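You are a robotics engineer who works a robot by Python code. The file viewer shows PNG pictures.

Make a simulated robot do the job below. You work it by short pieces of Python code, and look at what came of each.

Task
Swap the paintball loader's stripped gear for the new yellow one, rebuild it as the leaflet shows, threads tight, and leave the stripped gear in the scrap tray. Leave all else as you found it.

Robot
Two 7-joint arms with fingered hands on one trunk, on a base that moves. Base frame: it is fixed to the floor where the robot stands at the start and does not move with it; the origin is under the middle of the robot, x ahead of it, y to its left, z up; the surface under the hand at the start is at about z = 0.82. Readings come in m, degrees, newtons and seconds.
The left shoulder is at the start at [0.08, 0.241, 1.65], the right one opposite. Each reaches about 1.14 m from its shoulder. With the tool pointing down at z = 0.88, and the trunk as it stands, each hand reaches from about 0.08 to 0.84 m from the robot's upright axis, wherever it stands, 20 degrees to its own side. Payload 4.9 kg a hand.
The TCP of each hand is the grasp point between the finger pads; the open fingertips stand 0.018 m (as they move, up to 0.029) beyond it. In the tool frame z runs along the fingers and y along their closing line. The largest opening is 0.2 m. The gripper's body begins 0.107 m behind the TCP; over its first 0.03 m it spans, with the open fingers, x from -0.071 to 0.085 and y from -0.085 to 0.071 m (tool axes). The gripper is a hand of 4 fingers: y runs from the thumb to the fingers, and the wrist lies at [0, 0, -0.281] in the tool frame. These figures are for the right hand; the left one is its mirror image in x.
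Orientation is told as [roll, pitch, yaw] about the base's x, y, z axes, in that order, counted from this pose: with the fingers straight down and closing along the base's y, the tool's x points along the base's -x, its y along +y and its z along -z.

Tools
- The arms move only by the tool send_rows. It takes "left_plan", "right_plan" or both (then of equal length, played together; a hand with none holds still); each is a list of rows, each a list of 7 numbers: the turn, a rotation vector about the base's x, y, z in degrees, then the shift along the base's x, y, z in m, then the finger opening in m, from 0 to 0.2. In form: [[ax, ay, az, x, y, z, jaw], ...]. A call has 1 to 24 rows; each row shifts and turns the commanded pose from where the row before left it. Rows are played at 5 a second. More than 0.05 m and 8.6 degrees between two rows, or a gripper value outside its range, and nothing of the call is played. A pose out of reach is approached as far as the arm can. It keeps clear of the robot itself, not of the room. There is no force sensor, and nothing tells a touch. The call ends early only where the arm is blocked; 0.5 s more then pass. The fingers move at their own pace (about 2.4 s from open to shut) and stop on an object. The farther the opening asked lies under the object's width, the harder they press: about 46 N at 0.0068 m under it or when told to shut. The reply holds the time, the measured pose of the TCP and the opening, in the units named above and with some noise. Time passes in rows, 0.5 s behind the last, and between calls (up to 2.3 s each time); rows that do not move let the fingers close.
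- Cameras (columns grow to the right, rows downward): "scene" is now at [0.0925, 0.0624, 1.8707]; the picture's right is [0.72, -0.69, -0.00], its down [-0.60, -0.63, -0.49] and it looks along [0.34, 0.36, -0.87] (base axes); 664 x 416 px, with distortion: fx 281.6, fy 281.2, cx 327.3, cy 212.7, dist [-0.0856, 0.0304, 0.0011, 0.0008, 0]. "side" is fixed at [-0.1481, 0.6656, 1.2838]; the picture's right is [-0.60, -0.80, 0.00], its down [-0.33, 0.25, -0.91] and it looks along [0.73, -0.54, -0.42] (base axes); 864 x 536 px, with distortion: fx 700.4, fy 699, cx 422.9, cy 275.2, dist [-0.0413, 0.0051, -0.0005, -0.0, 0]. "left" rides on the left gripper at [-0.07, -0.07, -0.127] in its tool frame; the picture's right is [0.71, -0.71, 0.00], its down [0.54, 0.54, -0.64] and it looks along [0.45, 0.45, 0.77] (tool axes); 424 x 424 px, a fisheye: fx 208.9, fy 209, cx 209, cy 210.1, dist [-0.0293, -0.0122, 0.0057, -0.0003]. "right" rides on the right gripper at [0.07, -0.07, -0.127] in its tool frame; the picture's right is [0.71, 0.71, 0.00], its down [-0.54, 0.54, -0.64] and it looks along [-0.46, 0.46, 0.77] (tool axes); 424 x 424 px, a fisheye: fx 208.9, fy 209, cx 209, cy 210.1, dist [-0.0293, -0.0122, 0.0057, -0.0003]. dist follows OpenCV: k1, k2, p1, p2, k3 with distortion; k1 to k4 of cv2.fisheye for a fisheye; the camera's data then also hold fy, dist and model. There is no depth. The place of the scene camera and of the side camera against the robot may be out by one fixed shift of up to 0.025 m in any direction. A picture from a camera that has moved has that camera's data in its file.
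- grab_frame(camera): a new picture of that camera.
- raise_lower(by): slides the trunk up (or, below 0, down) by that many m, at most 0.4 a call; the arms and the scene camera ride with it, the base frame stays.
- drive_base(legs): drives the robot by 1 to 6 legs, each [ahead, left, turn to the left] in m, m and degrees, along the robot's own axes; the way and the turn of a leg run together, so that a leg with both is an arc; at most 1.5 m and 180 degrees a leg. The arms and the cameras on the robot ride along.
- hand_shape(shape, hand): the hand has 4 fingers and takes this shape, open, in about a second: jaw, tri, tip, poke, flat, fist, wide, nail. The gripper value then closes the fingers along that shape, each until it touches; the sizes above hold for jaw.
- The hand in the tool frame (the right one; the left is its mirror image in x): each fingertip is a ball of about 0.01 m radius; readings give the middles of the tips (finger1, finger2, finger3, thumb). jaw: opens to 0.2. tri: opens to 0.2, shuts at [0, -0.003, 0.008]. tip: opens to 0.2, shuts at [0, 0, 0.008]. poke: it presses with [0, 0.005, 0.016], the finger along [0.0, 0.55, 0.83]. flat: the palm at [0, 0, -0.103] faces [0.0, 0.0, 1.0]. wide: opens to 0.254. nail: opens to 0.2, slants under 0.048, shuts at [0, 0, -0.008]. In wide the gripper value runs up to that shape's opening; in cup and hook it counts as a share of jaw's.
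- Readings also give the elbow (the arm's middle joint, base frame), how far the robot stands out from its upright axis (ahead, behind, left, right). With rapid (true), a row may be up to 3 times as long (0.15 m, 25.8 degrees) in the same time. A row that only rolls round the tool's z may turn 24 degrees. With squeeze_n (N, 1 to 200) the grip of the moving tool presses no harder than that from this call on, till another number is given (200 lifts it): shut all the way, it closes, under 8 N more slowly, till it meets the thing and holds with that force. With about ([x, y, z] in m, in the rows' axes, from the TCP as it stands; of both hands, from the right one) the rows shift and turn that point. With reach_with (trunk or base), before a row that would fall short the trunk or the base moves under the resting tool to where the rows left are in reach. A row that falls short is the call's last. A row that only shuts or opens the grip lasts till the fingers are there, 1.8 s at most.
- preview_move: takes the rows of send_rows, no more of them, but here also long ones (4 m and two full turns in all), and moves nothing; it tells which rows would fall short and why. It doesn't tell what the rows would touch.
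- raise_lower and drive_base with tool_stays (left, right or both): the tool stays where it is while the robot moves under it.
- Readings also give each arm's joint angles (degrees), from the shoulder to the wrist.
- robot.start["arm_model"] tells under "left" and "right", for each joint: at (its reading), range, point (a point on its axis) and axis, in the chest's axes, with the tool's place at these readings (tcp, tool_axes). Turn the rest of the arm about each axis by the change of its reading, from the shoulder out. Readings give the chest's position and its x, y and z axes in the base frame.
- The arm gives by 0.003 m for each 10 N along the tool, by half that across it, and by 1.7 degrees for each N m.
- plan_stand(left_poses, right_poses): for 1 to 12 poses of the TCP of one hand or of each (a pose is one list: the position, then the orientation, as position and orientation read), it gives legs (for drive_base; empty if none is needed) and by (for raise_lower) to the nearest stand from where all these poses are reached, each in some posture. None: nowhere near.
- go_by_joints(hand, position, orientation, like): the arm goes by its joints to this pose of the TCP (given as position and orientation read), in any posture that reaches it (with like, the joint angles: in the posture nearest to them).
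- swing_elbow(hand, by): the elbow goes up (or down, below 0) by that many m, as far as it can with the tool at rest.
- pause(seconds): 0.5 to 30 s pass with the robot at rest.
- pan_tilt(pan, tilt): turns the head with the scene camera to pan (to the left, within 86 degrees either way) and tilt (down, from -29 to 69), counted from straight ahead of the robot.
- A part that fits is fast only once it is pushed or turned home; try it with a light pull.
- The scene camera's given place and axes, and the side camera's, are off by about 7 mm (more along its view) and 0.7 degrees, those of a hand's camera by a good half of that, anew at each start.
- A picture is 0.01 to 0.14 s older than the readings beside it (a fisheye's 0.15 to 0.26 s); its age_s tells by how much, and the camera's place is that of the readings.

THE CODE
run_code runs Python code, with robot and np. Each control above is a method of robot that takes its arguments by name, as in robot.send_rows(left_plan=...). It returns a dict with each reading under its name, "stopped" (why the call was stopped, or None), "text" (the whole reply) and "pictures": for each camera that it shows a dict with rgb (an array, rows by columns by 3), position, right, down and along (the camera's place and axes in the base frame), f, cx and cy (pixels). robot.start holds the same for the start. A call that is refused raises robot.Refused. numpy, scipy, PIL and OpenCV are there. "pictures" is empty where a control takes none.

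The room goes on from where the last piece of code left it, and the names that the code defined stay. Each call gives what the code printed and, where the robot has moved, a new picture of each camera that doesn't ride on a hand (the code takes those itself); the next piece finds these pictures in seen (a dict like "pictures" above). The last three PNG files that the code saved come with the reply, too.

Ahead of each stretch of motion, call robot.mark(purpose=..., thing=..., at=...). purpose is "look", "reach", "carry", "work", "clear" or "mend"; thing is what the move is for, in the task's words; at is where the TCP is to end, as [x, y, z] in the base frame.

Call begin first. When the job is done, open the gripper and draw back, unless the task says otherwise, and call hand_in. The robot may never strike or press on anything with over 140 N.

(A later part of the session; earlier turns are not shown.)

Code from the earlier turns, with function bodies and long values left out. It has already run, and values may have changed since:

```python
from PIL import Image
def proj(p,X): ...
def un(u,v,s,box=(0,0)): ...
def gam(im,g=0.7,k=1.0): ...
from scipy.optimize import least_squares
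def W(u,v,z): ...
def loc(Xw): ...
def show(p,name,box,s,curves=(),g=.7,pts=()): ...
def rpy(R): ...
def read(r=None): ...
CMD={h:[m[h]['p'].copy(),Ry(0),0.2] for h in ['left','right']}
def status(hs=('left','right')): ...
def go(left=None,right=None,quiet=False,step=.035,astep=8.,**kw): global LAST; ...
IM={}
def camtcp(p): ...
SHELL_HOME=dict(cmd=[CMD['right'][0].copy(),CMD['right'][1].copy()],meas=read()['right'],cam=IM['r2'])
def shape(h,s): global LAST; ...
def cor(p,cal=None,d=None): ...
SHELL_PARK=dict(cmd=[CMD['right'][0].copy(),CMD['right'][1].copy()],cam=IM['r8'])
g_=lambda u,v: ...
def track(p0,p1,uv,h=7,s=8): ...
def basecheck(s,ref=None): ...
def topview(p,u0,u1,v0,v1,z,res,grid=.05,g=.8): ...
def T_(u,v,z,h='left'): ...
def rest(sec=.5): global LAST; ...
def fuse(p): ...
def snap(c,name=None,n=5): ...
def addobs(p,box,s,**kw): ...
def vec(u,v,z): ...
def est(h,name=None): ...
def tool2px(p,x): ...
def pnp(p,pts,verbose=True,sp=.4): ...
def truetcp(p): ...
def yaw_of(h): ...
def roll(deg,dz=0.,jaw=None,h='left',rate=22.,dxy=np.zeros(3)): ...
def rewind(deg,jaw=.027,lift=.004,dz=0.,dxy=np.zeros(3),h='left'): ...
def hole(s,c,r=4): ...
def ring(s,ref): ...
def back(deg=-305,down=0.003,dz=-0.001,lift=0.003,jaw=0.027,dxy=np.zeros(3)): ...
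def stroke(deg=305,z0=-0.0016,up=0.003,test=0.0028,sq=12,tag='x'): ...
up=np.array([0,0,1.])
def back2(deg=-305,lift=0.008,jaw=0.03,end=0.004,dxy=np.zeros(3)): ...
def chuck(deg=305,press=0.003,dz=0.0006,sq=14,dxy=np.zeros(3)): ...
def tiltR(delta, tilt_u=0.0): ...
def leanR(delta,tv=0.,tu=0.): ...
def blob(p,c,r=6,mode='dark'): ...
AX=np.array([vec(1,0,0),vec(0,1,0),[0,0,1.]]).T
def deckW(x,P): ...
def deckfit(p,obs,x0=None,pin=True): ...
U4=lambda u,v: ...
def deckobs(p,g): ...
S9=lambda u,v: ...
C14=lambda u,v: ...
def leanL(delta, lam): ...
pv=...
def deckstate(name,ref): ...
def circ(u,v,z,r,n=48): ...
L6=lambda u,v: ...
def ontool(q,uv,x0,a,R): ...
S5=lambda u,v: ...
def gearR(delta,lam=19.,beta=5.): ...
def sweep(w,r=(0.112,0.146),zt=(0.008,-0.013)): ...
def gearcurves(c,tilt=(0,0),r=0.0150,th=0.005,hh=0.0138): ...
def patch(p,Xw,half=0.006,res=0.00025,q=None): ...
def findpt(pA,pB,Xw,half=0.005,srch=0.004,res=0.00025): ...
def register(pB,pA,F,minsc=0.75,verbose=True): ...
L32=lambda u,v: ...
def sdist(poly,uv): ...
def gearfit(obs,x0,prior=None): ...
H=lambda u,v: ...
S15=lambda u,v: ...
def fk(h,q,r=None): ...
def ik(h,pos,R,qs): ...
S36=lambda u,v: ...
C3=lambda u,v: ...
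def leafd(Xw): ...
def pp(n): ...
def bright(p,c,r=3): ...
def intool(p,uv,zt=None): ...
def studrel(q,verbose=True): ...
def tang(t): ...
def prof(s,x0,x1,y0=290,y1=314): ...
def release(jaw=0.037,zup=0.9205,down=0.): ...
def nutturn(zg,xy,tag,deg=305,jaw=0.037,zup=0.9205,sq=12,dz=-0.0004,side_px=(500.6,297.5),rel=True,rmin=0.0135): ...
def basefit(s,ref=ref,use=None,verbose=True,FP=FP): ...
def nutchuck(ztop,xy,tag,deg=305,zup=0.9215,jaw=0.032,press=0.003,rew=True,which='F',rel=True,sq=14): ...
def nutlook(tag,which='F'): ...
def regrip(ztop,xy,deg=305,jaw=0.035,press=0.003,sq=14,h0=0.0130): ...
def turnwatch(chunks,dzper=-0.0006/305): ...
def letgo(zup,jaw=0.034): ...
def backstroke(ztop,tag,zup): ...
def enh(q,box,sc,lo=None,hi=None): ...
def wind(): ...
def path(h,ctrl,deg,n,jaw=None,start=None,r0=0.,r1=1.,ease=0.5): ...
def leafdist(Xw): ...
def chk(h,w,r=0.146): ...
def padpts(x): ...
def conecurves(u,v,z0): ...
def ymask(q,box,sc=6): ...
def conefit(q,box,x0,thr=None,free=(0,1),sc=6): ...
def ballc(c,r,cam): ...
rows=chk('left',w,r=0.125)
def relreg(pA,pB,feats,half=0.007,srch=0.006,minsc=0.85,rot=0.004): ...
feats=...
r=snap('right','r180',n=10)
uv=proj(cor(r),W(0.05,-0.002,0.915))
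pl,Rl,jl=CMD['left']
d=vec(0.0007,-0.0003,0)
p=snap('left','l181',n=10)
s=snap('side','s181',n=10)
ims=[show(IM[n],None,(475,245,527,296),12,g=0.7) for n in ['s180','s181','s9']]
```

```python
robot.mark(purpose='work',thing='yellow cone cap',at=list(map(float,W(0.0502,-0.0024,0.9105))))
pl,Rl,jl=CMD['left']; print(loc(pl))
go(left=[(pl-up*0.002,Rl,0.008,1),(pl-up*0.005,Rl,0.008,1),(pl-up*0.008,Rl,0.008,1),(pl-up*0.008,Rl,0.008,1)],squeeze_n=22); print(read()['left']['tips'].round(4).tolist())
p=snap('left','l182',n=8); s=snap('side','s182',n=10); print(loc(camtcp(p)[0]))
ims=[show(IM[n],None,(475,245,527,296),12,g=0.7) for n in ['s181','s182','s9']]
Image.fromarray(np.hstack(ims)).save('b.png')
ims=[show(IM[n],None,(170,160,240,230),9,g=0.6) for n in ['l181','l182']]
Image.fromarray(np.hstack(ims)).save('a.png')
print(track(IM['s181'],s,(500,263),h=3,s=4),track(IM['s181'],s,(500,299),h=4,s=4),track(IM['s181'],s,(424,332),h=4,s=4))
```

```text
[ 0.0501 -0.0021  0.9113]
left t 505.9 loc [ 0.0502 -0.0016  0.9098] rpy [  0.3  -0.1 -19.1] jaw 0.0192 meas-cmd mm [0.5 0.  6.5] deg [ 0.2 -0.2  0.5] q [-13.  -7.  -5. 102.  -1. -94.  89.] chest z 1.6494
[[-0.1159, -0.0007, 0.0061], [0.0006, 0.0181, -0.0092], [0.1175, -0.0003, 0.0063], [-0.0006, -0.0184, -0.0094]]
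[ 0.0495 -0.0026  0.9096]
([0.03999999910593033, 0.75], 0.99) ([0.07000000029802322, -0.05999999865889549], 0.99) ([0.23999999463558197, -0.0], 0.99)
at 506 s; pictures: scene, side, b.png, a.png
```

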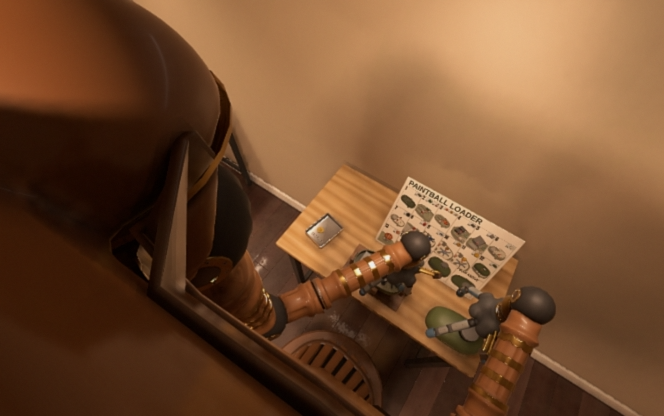

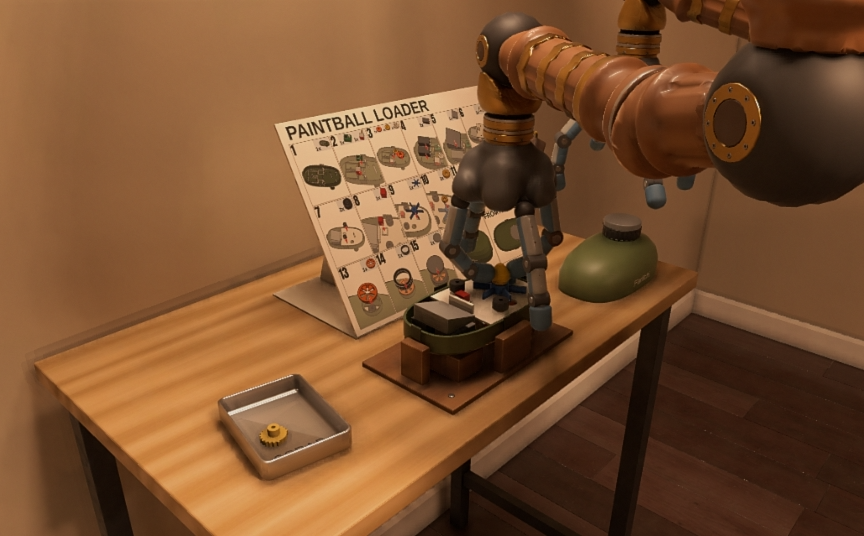

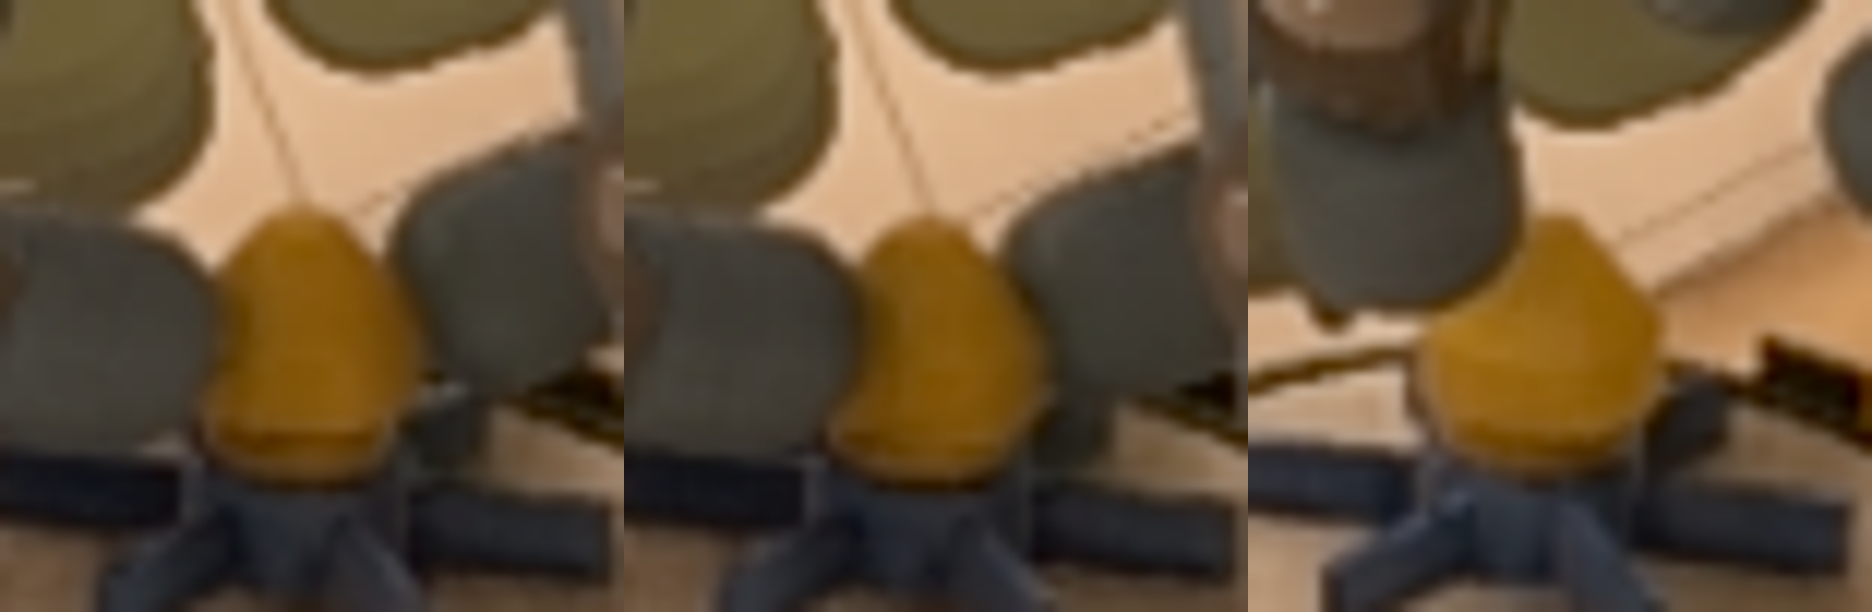

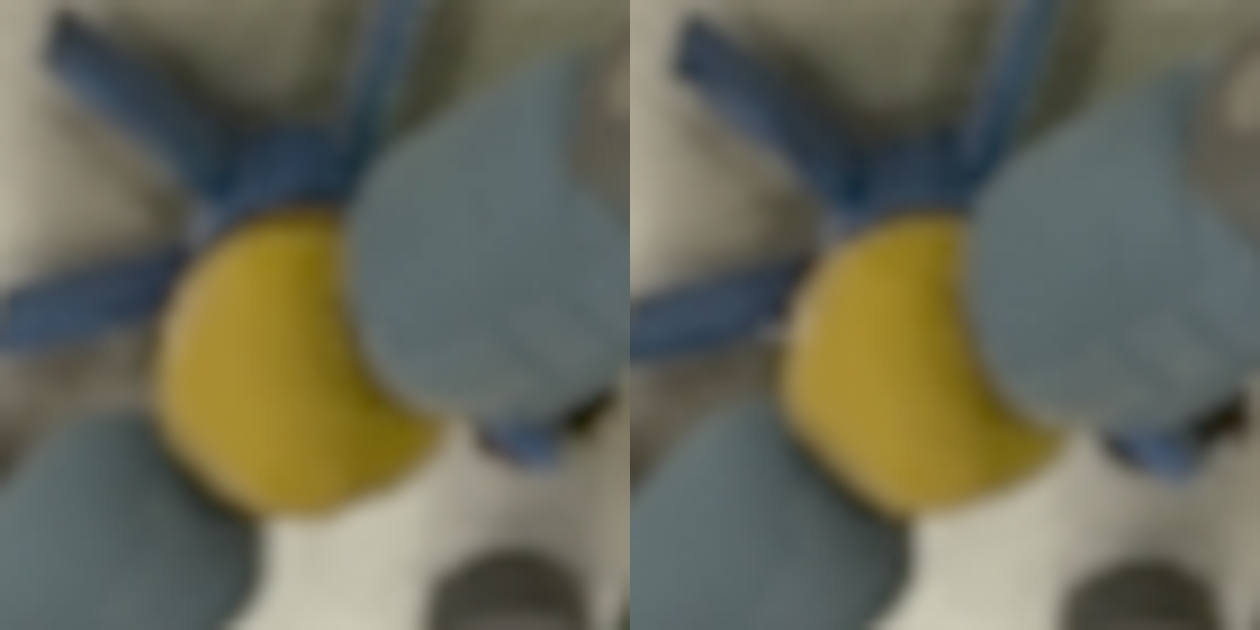

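```python
print(SHELL_PARK['cmd'],SHELL_HOME['cmd'],SHELL_HOME['meas'])
s=snap('side','s183'); l=snap('left','l183'); r=snap('right','r183')
Image.fromarray(gam(s['rgb'],.8)).resize((1296,804),Image.BICUBIC).save('a.png')
Image.fromarray(np.hstack([gam(l['rgb'],.8),gam(r['rgb'],.8)])).resize((1696,848),Image.BICUBIC).save('b.png')
```

```text
[array([ 0.4946, -0.158 ,  0.842 ]), array([[-0.8235,  0.5673,  0.    ],
       [ 0.5673,  0.8235,  0.    ],
       [ 0.    ,  0.    , -1.    ]])] [array([0.4513, 0.1594, 0.909 ]), array([[-0.8235,  0.5673,  0.    ],
       [ 0.5673,  0.8235,  0.    ],
       [ 0.    ,  0.    , -1.    ]])] {'p': array([0.4482, 0.1596, 0.9078]), 'R': array([[-0.8221,  0.5693,  0.0024],
       [ 0.5693,  0.8221,  0.0004],
       [-0.0017,  0.0017, -1.    ]]), 'jaw': 0.1367, 'tips': array([[ 0.0768, -0.0021,  0.0078],
       [-0.0024,  0.0799,  0.0077],
       [-0.081 ,  0.0015,  0.0084],
       [ 0.0009, -0.0782,  0.0079]]), 'q': array([-31.2,  11.7, -20. ,  80.8,   3.8, -91.7,  -4.4])}
at 506 s; pictures: a.png, b.png
```

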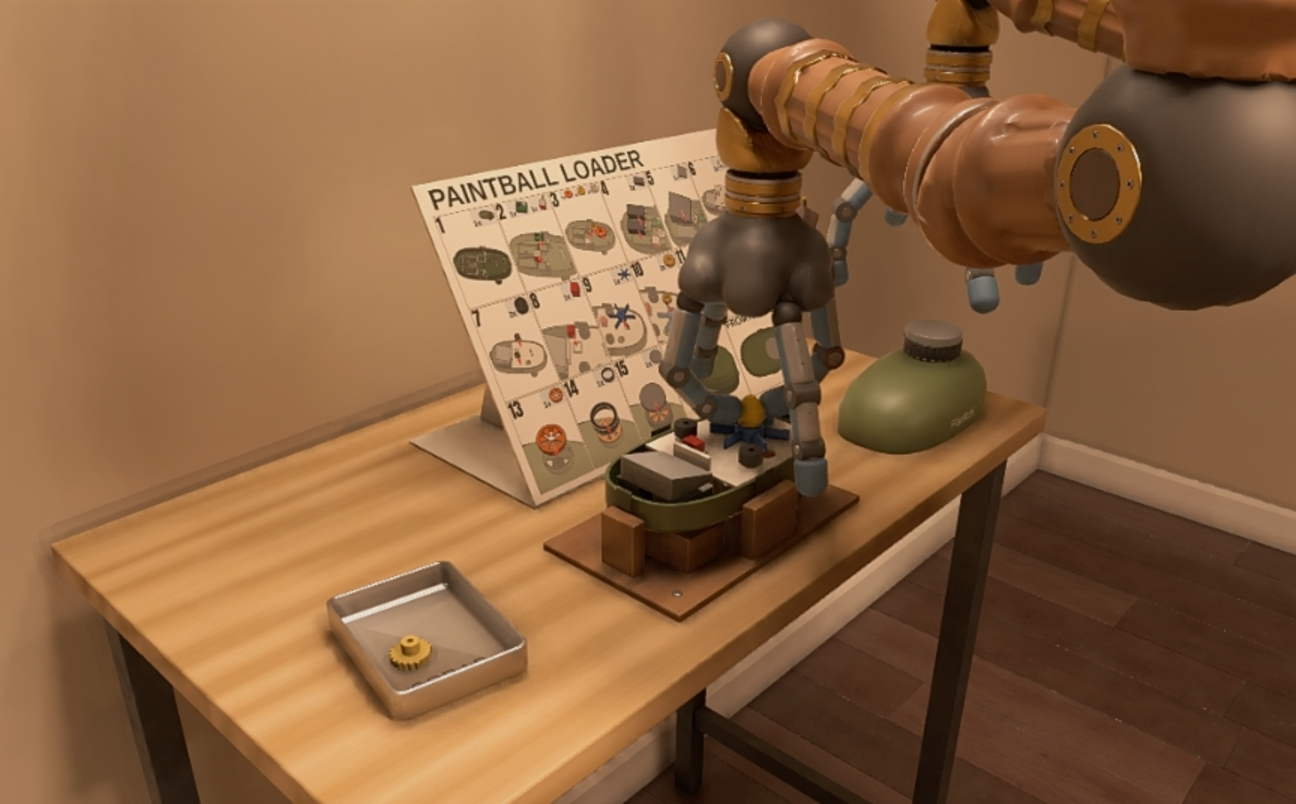

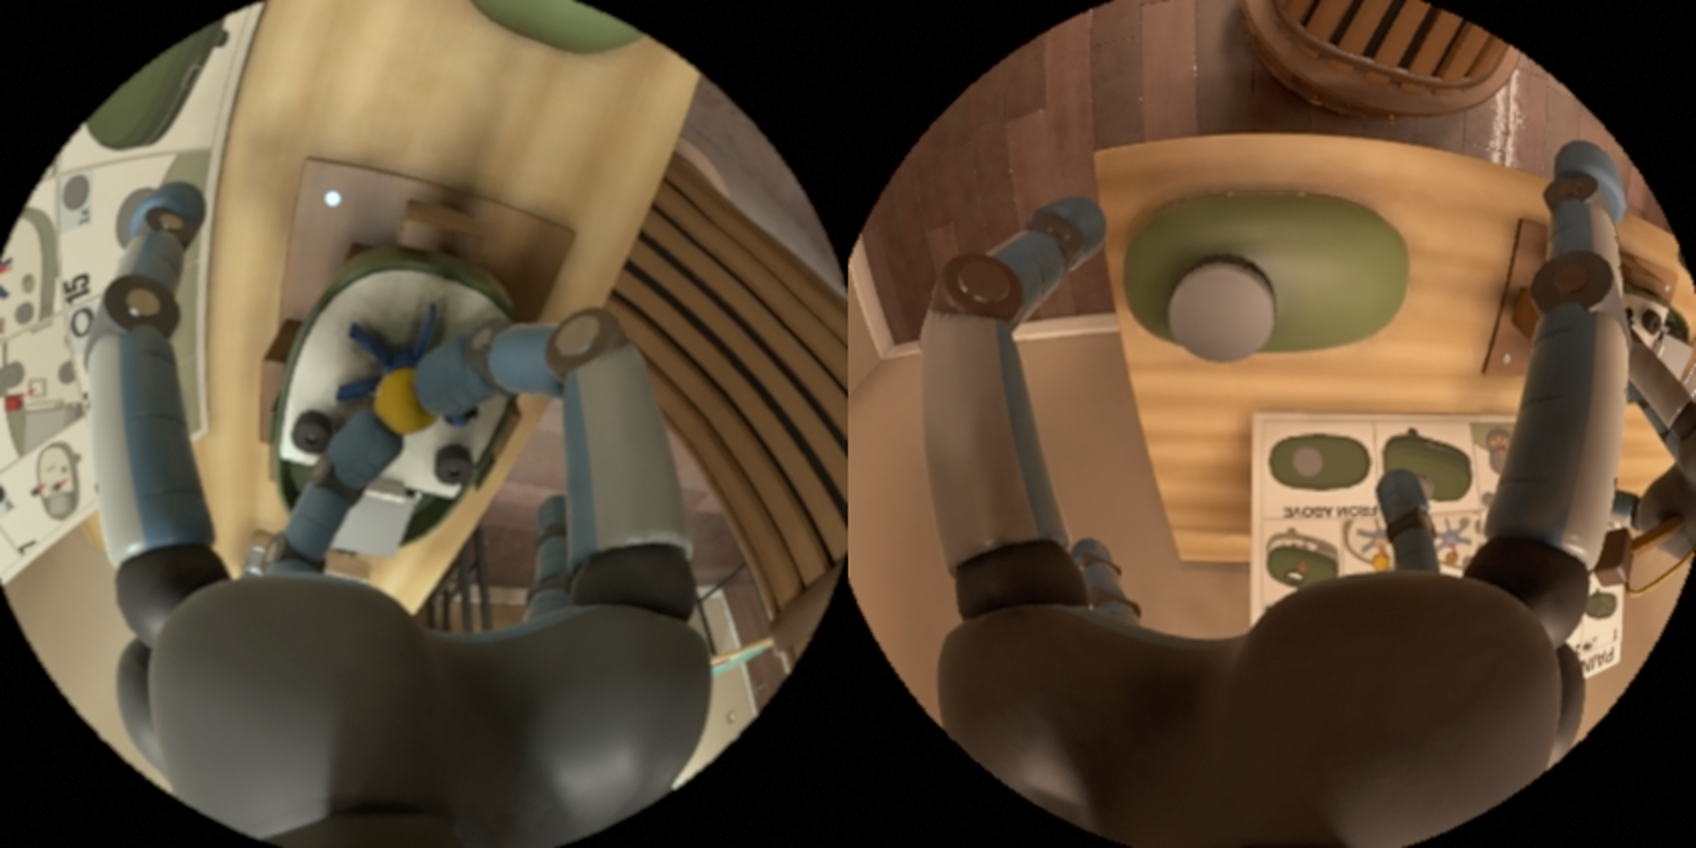

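```python
p0=CMD['left'][0].copy()
robot.mark(purpose='work',thing='cone cap',at=[float(p0[0]),float(p0[1]),0.911])
go(left=[(np.r_[p0[:2],0.908],None,None,2),(np.r_[p0[:2],0.911],None,None,2)])
s=snap('side','s184'); l=snap('left','l184')
basefit(s)
c=proj(cor(s),W(0.02,0,0.885)); box=(int(c[0])-90,int(c[1])-60,int(c[0])+90,int(c[1])+60)
a=show(IM['s183'],None,box,5); b=show(s,None,box,5)
Image.fromarray(np.hstack([a,b])).save('a.png')
for nm,P in dict(cone=(0.051,-0.0025,0.922),nutF=(0.0,-0.035,0.9),nutB=(0,0.035,0.9),left=(-0.08,0,0.89)).items():
    uv=proj(cor(s),W(*P)); print(nm,uv.round(1),track(IM['s183'],s,tuple(uv),h=5,s=5))
```

```text
left t 507.2 loc [ 0.0505 -0.0026  0.9131] rpy [  0.    0.1 -19. ] jaw 0.0170 meas-cmd mm [-0.5 -0.5  2.1] deg [0.  0.1 0.6] q [-13.  -7.  -5. 102.  -1. -95.  89.] chest z 1.6494
base d [ 0.2 -0. ] -0.35 {'rampFL': [0.2, -0.1], 'rampBL': [0.2, -0.1], 'tabL': [-0.2, -0.1], 'tabL2': [-0.0, -0.2], 'deckBL': [0.1, 0.3], 'ribB': [0.2, 0.2], 'tabB': [-0.2, 0.4], 'rampBR': [-0.6, 0.0]}
Traceback (most recent call last):
  File "code225", line 10, in <module>
    uv=proj(cor(s),W(*P)); print(nm,uv.round(1),track(IM['s183'],s,tuple(uv),h=5,s=5))
                                                ~~~~~^^^^^^^^^^^^^^^^^^^^^^^^^^^^^^^^
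  File "code31", line 4, in track
    A,B=g(p0),g(p1); c=A.shape[0]//2; sc,d=match(A,B,c,c,4*h,4*s-1)
        ~^^^^
  File "code31", line 3, in <lambda>
    g=lambda p:cv2.resize(np.log(p['rgb'][uv[1]-h-s:uv[1]+h+s+1,uv[0]-h-s:uv[0]+h+s+1].astype(np.float32)+15),None,fx=4,fy=4,interpolation=cv2.INTER_CUBIC)
                                 ~~~~~~~~^^^^^^^^^^^^^^^^^^^^^^^^^^^^^^^^^^^^^^^^^^^^^
TypeError: slice indices must be integers or None or have an __index__ method
at 507 s; pictures: scene, side, a.png
```

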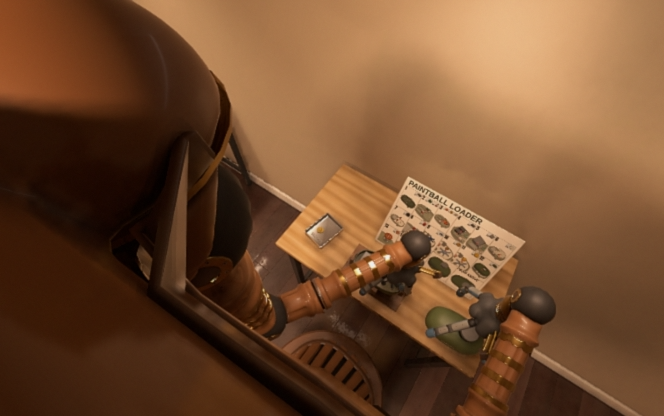

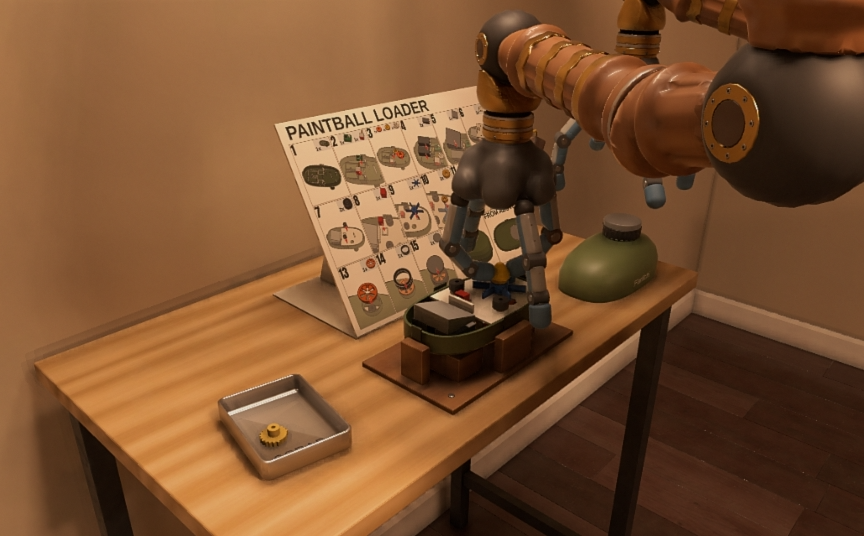

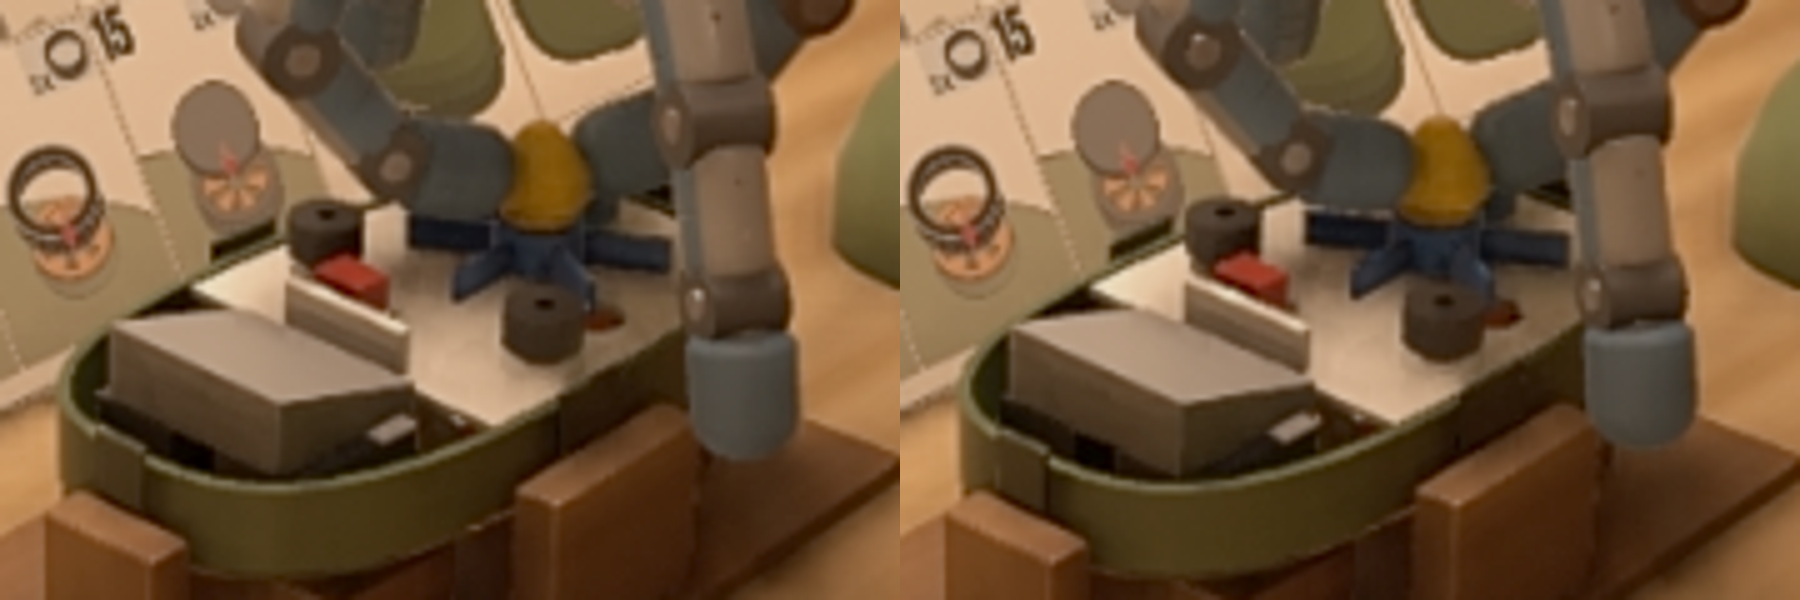

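```python
s0,s1=IM['s183'],IM['s184']
for nm,uv in dict(conetip=(543,128),conebase=(545,222),hub=(540,250),padL=(420,228),padF=(465,285),padR=(660,255),nutF=(543,303),nutB=(325,215),red=(350,268),rampFL=(283,403),tabL=(100,430),fingerL=(397,168),spare=(740,450),block=(520,490)).items():
    q=un(*uv,5,box[:2]); q=(int(round(q[0])),int(round(q[1]))); d,sc=track(s0,s1,q,h=4,s=5); print(nm,q,np.round(d,2),round(sc,3))
cs=cor(s0); print('px per mm z',proj(cs,W(.051,0,.921))-proj(cs,W(.051,0,.920)))
Image.fromarray(np.hstack([gam(IM['l183']['rgb'],.7)[130:280,130:290],gam(IM['l184']['rgb'],.7)[130:280,130:290]])).resize((1600,750),Image.BICUBIC).save('b.png')
```

```text
conetip (500, 264) [-0.13 -0.8 ] 0.99
conebase (501, 283) [ 0.2  -0.93] 0.95
hub (500, 289) [-0.36 -1.  ] 0.9
padL (476, 284) [-0.7  -0.51] 0.95
padF (485, 296) [-0.29 -0.67] 0.99
padR (524, 290) [-0.55 -1.07] 0.98
nutF (500, 299) [-0.11 -0.52] 0.95
nutB (457, 282) [-0.38 -0.41] 0.97
red (462, 292) [-0.34 -0.43] 0.98
rampFL (448, 319) [0.51 0.03] 1.0
tabL (412, 325) [0.43 0.53] 0.97
fingerL (471, 272) [ 0.07 -1.78] 0.99
spare (540, 329) [-0.24 -1.62] 0.9
block (496, 337) [-0.02 -0.04] 0.99
px per mm z [ 0.0359 -0.71  ]
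at 507 s; pictures: b.png
```

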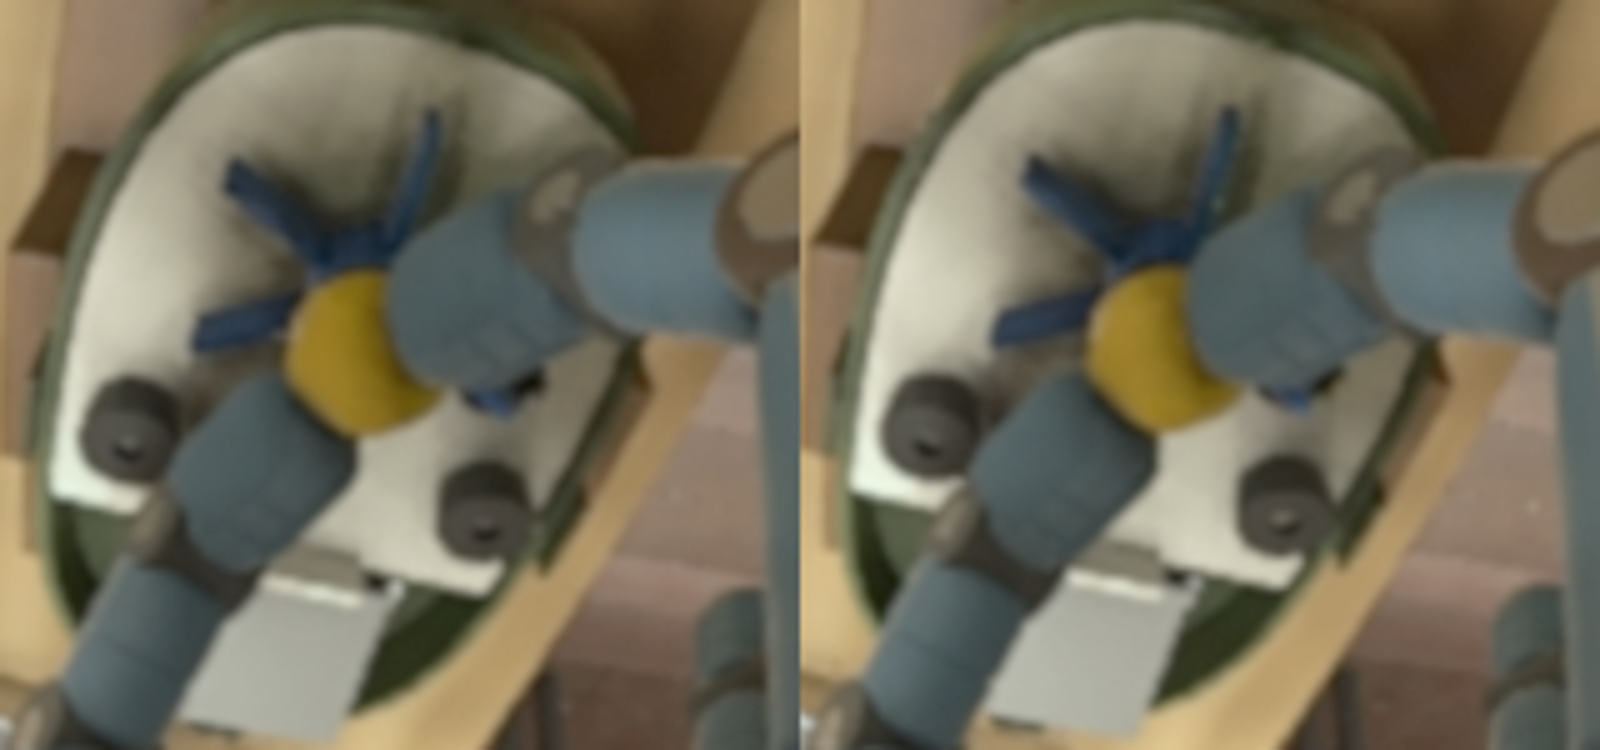

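```python
p0=CMD['left'][0].copy()
robot.mark(purpose='clear',thing='cone cap',at=[float(a) for a in W(-.30,-.04,.97)])
go(left=[(np.r_[p0[:2],0.9068],None,None,2),(None,None,0.042,1)])
m=read(); print(m['left']['tips'])
s=snap('side','s185'); l=snap('left','l185'); basefit(s)
Image.fromarray(np.hstack([show(IM['s183'],None,box,5),show(s,None,box,5)])).save('a.png')
```

```text
left t 509.2 loc [ 0.0502 -0.0014  0.9077] rpy [  0.    0.1 -19. ] jaw 0.0426 meas-cmd mm [0.7 0.  0.9] deg [0.  0.1 0.6] q [-13.  -7.  -5. 102.  -1. -94.  89.] chest z 1.6494
[[-0.1421  0.0004 -0.01  ]
 [-0.0009  0.0317 -0.008 ]
 [ 0.1461 -0.0003 -0.0132]
 [ 0.0001 -0.0307 -0.0074]]
base d [-0.1 -0.1] -0.24 {'rampFL': [-0.4, -0.1], 'rampBL': [0.2, -0.1], 'tabL': [0.0, -0.0], 'tabL2': [0.0, -0.0], 'deckBL': [0.1, 0.2], 'tabB': [-0.1, 0.2]}
at 509 s; pictures: scene, side, a.png
```

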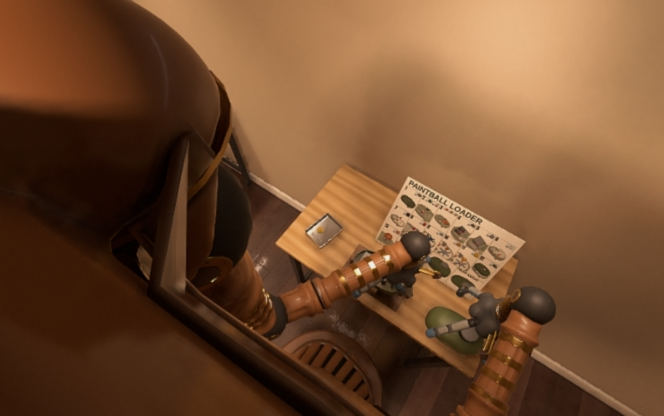

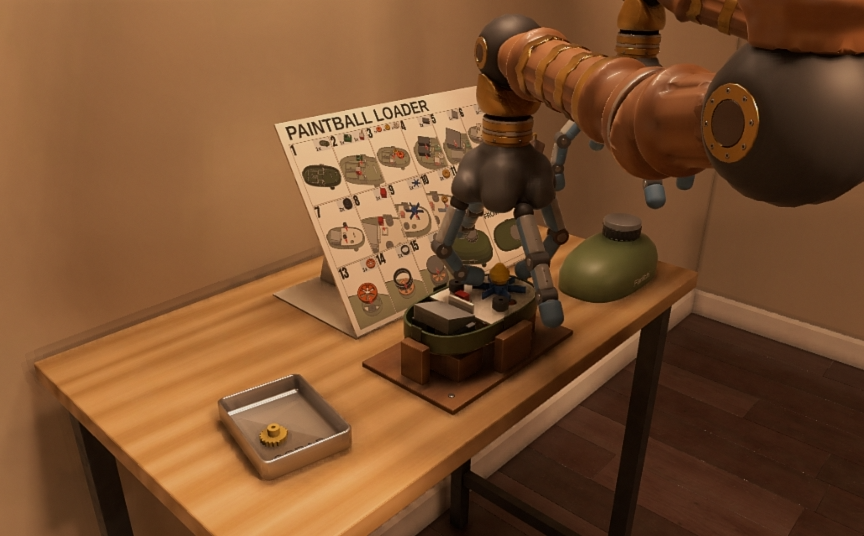

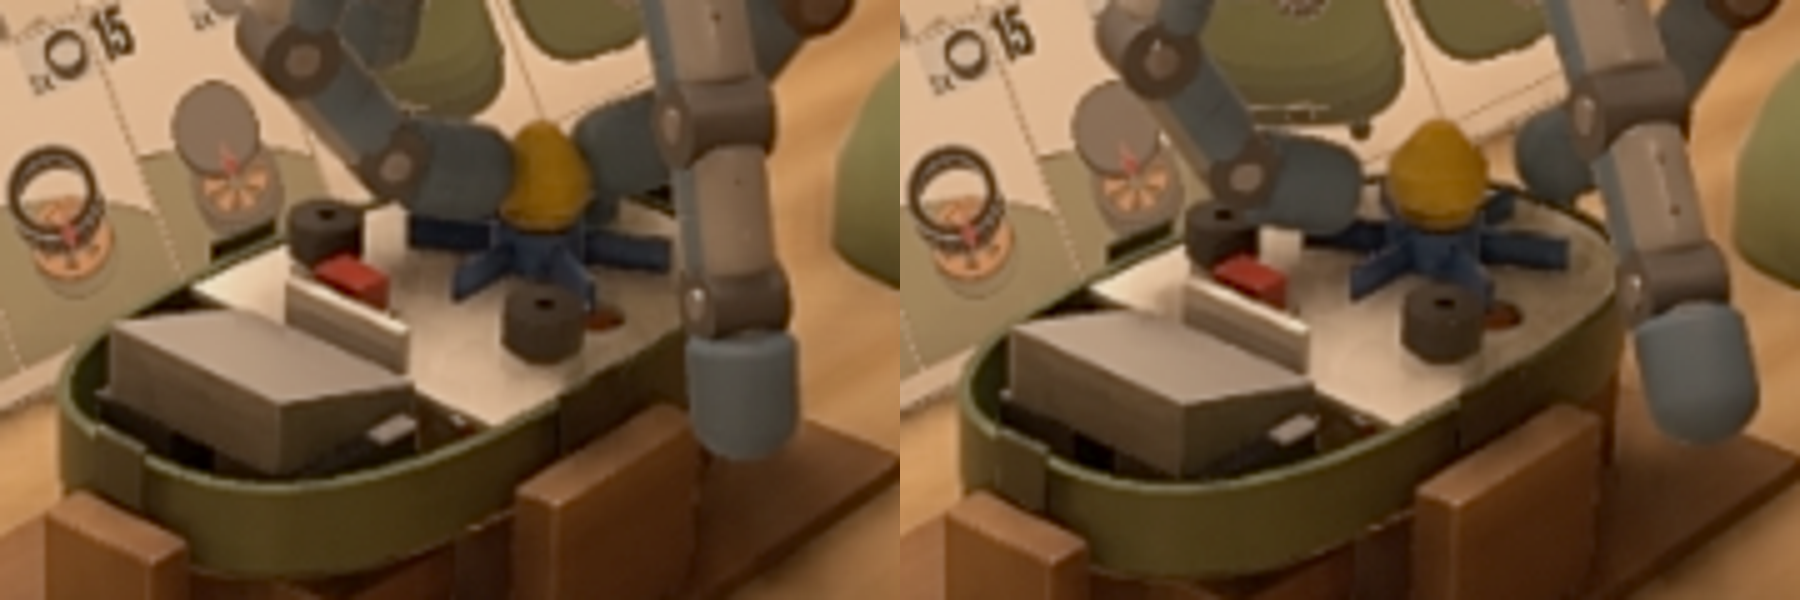

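```python
p0=CMD['left'][0].copy()
w=[(np.r_[p0[:2],0.92],None,None,1),(np.r_[p0[:2],0.94],None,None,1)]
st=[np.r_[p0[:2],0.94],CMD['left'][1],CMD['left'][2]]
w+=path('left',[W(0.05,-0.01,0.985),W(-0.03,-0.04,0.985),W(-0.30,-0.04,0.975)],0,11,start=st,ease=0.35)
rows=chk('left',w)
pv=robot.preview_move(left_plan=rows); print(pv['text'][:400])
```

```text
rows 13 max step 0.040 deg 0.0
Traceback (most recent call last):
  File "code228", line 5, in <module>
    rows=chk('left',w)
  File "code197", line 16, in chk
    print('leaf clearance',[round(min(leafdist(a[0]+a[1]@q) for q in pts)-0.014,3) for a in w]); return rows.tolist()
                                  ~~~^^^^^^^^^^^^^^^^^^^^^^^^^^^^^^^^^^^^
  File "code197", line 16, in <genexpr>
    print('leaf clearance',[round(min(leafdist(a[0]+a[1]@q) for q in pts)-0.014,3) for a in w]); return rows.tolist()
                                                    ~~~~^~
ValueError: matmul: Input operand 0 does not have enough dimensions (has 0, gufunc core with signature (n?,k),(k,m?)->(n?,m?) requires 1)
at 509 s; pictures: none, as the robot has not moved
```

```python
RL,jl=CMD['left'][1],CMD['left'][2]
w=[(np.r_[p0[:2],0.92],RL,jl,1),(np.r_[p0[:2],0.94],RL,jl,1)]
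w+=path('left',[W(0.05,-0.01,0.985),W(-0.03,-0.04,0.985),W(-0.30,-0.04,0.975)],0,11,start=st,ease=0.35)
rows=chk('left',w)
pv=robot.preview_move(left_plan=rows); print(pv['text'][:400])
```

```text
rows 13 max step 0.040 deg 0.0
leaf clearance [np.float64(0.04), np.float64(0.05), np.float64(0.066), np.float64(0.079), np.float64(0.088), np.float64(0.093), np.float64(0.097), np.float64(0.1), np.float64(0.102), np.float64(0.112), np.float64(0.129), np.float64(0.149), np.float64(0.167)]
every row is in reach
left fingertips at the last pose, as now bent (base frame): [[0.493, 0.4, 0.987], [0.368, 0.477, 0.985], [0.22, 0.495, 0.99], [0.347, 0.418, 0.985]]
at 509 s; pictures: scene, side
```

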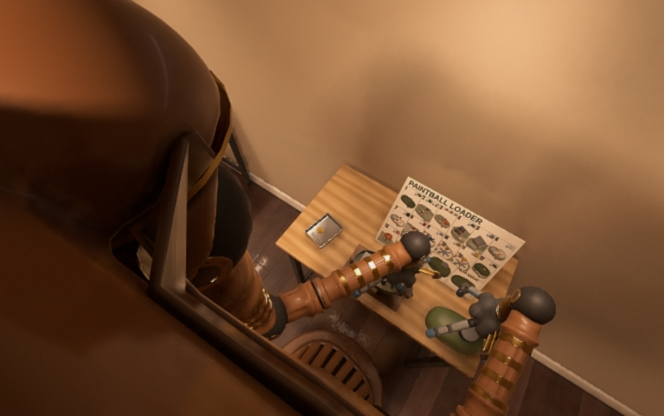

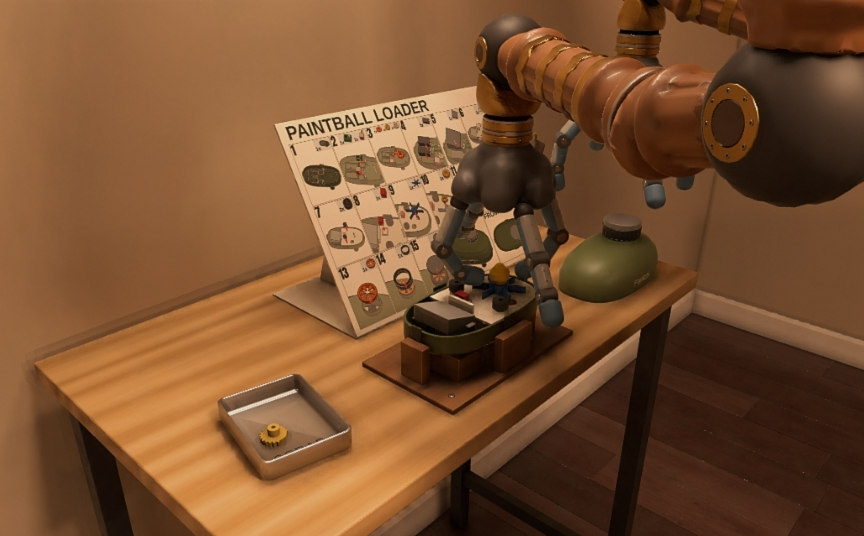

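```python
robot.mark(purpose='clear',thing='cone cap',at=[float(a) for a in W(-.30,-.04,.975)])
go(left=w)
robot.mark(purpose='reach',thing='top shell',at=[float(a) for a in W(.32,-.015,.842)])
shape('right','jaw'); CMD['right'][2]=.2
status()
s=snap('side','s186'); r=snap('right','r186'); l=snap('left','l186'); c=snap('scene','c186'); basefit(s)
c0=proj(cor(s),W(0.02,0,0.885)); box=(int(c0[0])-90,int(c0[1])-60,int(c0[0])+90,int(c0[1])+60)
Image.fromarray(np.hstack([show(IM['s9'],None,box,5),show(s,None,box,5)])).save('a.png')
Image.fromarray(np.hstack([gam(l['rgb'],.8),gam(r['rgb'],.8)])).resize((1696,848),Image.BICUBIC).save('b.png')
```

```text
left t 512.8 loc [-0.3021 -0.0402  0.9774] rpy [ -0.1   0.  -19. ] jaw 0.0426 meas-cmd mm [-0.5  2.1  2.4] deg [-0.1  0.   0.6] q [  -2.  -17.   30.  117.    9. -102.   46.] chest z 1.6489
[[ 0.1092 -0.0002  0.0075]
 [ 0.0009  0.1104  0.0079]
 [-0.1111  0.0002  0.0083]
 [ 0.0006 -0.1094  0.0081]] 0.1984
left t 513.7 loc [-0.3021 -0.0401  0.9774] rpy [ -0.1   0.  -19. ] jaw 0.0426 meas-cmd mm [-0.4  2.1  2.4] deg [-0.1  0.   0.6] q [  -2.  -17.   30.  117.    9. -102.   46.] chest z 1.6489
right t 513.7 loc [ 0.322  -0.0178  0.9848] rpy [ -0.1   0.  -34.4] jaw 0.1984 meas-cmd mm [-2.4 -2.5 -0.2] deg [-0.1  0.1  0.2] q [ -21.   -4.    9.  109.    1. -105.  -44.] chest z 1.6489
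base d [-0.1 -0.1] -0.23 {'rampFL': [-0.4, -0.0], 'rampBL': [0.3, -0.1], 'tabL': [-0.0, -0.0], 'tabL2': [0.1, -0.1], 'deckBL': [0.0, 0.2], 'ribB': [0.4, 0.2], 'tabB': [-0.1, 0.2], 'rampBR': [-0.8, -0.2]}
at 514 s; pictures: scene, side, a.png, b.png
```

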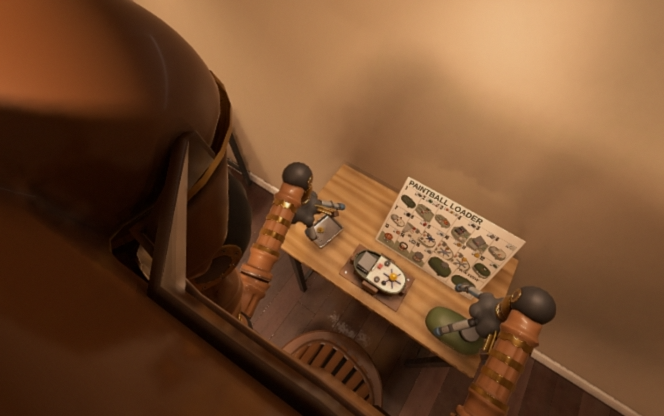

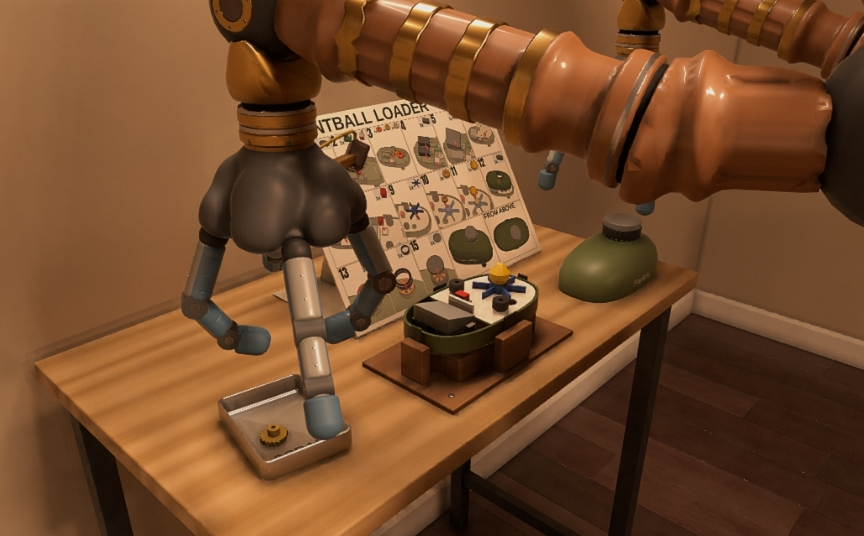

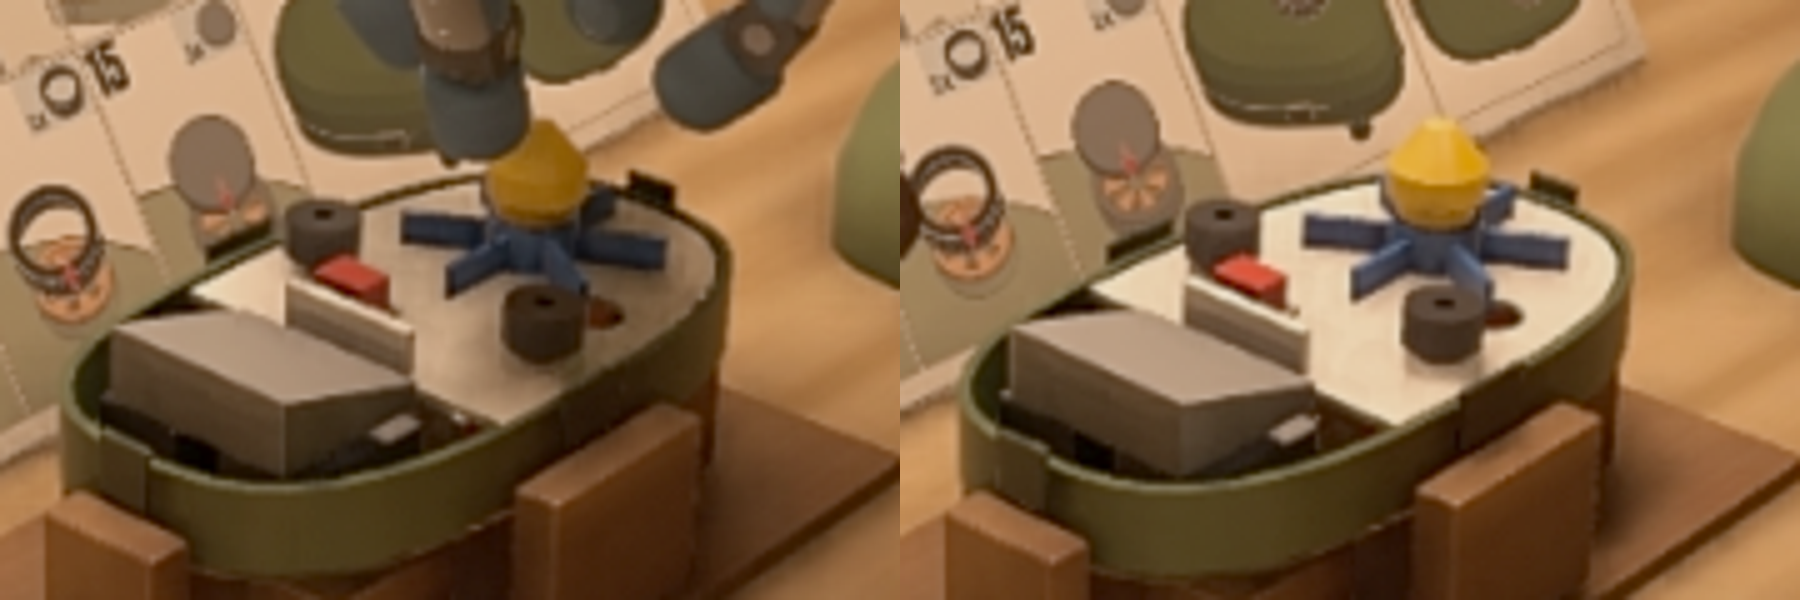

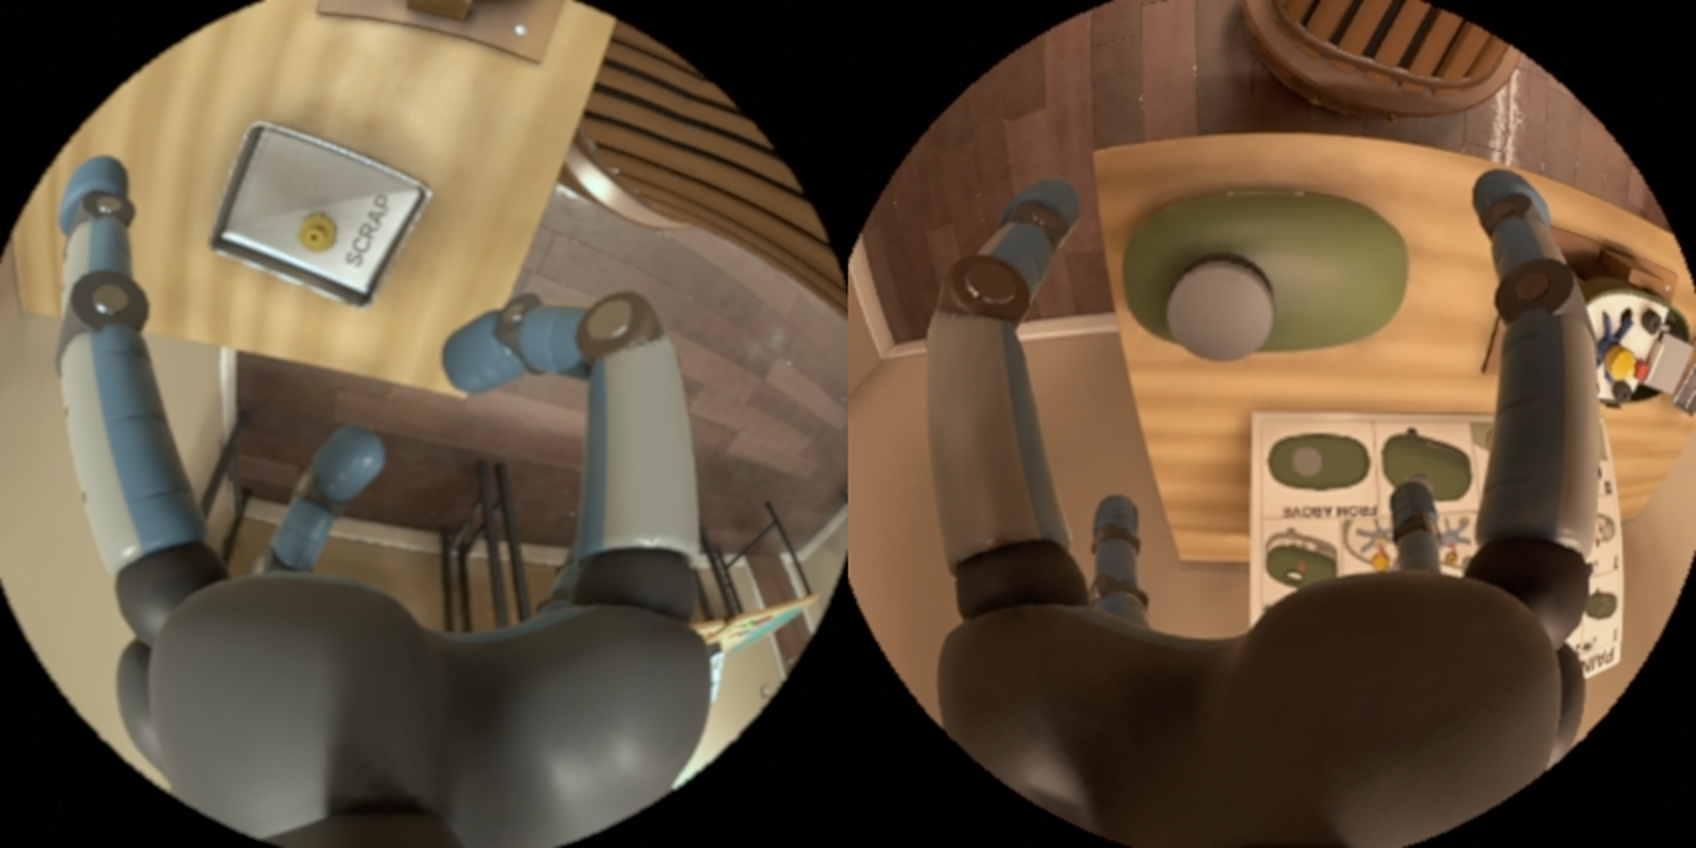

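```python
s=IM['s186']
c1=proj(cor(s),W(0.32,-0.016,0.865)); bx=(int(c1[0])-75,int(c1[1])-60,int(c1[0])+75,int(c1[1])+60)
A=show(IM['s11'],None,bx,6); B=show(s,None,bx,6)
Image.fromarray(np.hstack([A,B])).save('a.png')
for nm,uv in dict(lidL=(602,220),lidR=(641,225),lidtop=(622,214),left=(560,276),bottom=(600,302),logo=(641,281),right=(657,250),neck=(605,234)).items():
    d,sc=track(IM['s11'],s,uv,h=5,s=5); print(nm,np.round(d,2),round(sc,3))
ims=[SHELL_HOME['cam'],SHELL_PARK['cam']]
print([type(i) for i in ims])
for k in ['r1','r2','r4','r5','r6','r7','r8','r9']:
    p=IM[k]; a,R=camtcp(p); print(k,loc(a),rpy(R).round(1),p['rd']['jaw'])
Image.fromarray(np.hstack([gam(i['rgb'],.8) for i in ims])).resize((1696,848),Image.BICUBIC).save('b.png')
c0=proj(cor(s),W(0.0,0,0.9)); bx2=(int(c0[0])-100,int(c0[1])-90,int(c0[0])+100,int(c0[1])+70)
Image.fromarray(np.vstack([np.hstack([show(IM[k],None,bx2,4) for k in ks]) for ks in (['s1','s2'],['s3','s4'])])).save('c.png')
```

```text
lidL [-0.01 -0.14] 0.94
lidR [ 0.27 -0.24] 0.55
lidtop [-0.75 -0.33] 0.88
left [-0.17 -0.01] 0.99
bottom [ 0.   -0.01] 1.0
logo [-0.   -0.01] 1.0
right [0.01 0.02] 1.0
neck [-0.05 -0.02] 1.0
[<class 'dict'>, <class 'dict'>]
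Traceback (most recent call last):
  File "code231", line 10, in <module>
    p=IM[k]; a,R=camtcp(p); print(k,loc(a),rpy(R).round(1),p['rd']['jaw'])
                                                           ~^^^^^^
KeyError: 'rd'
at 514 s; pictures: a.png
```

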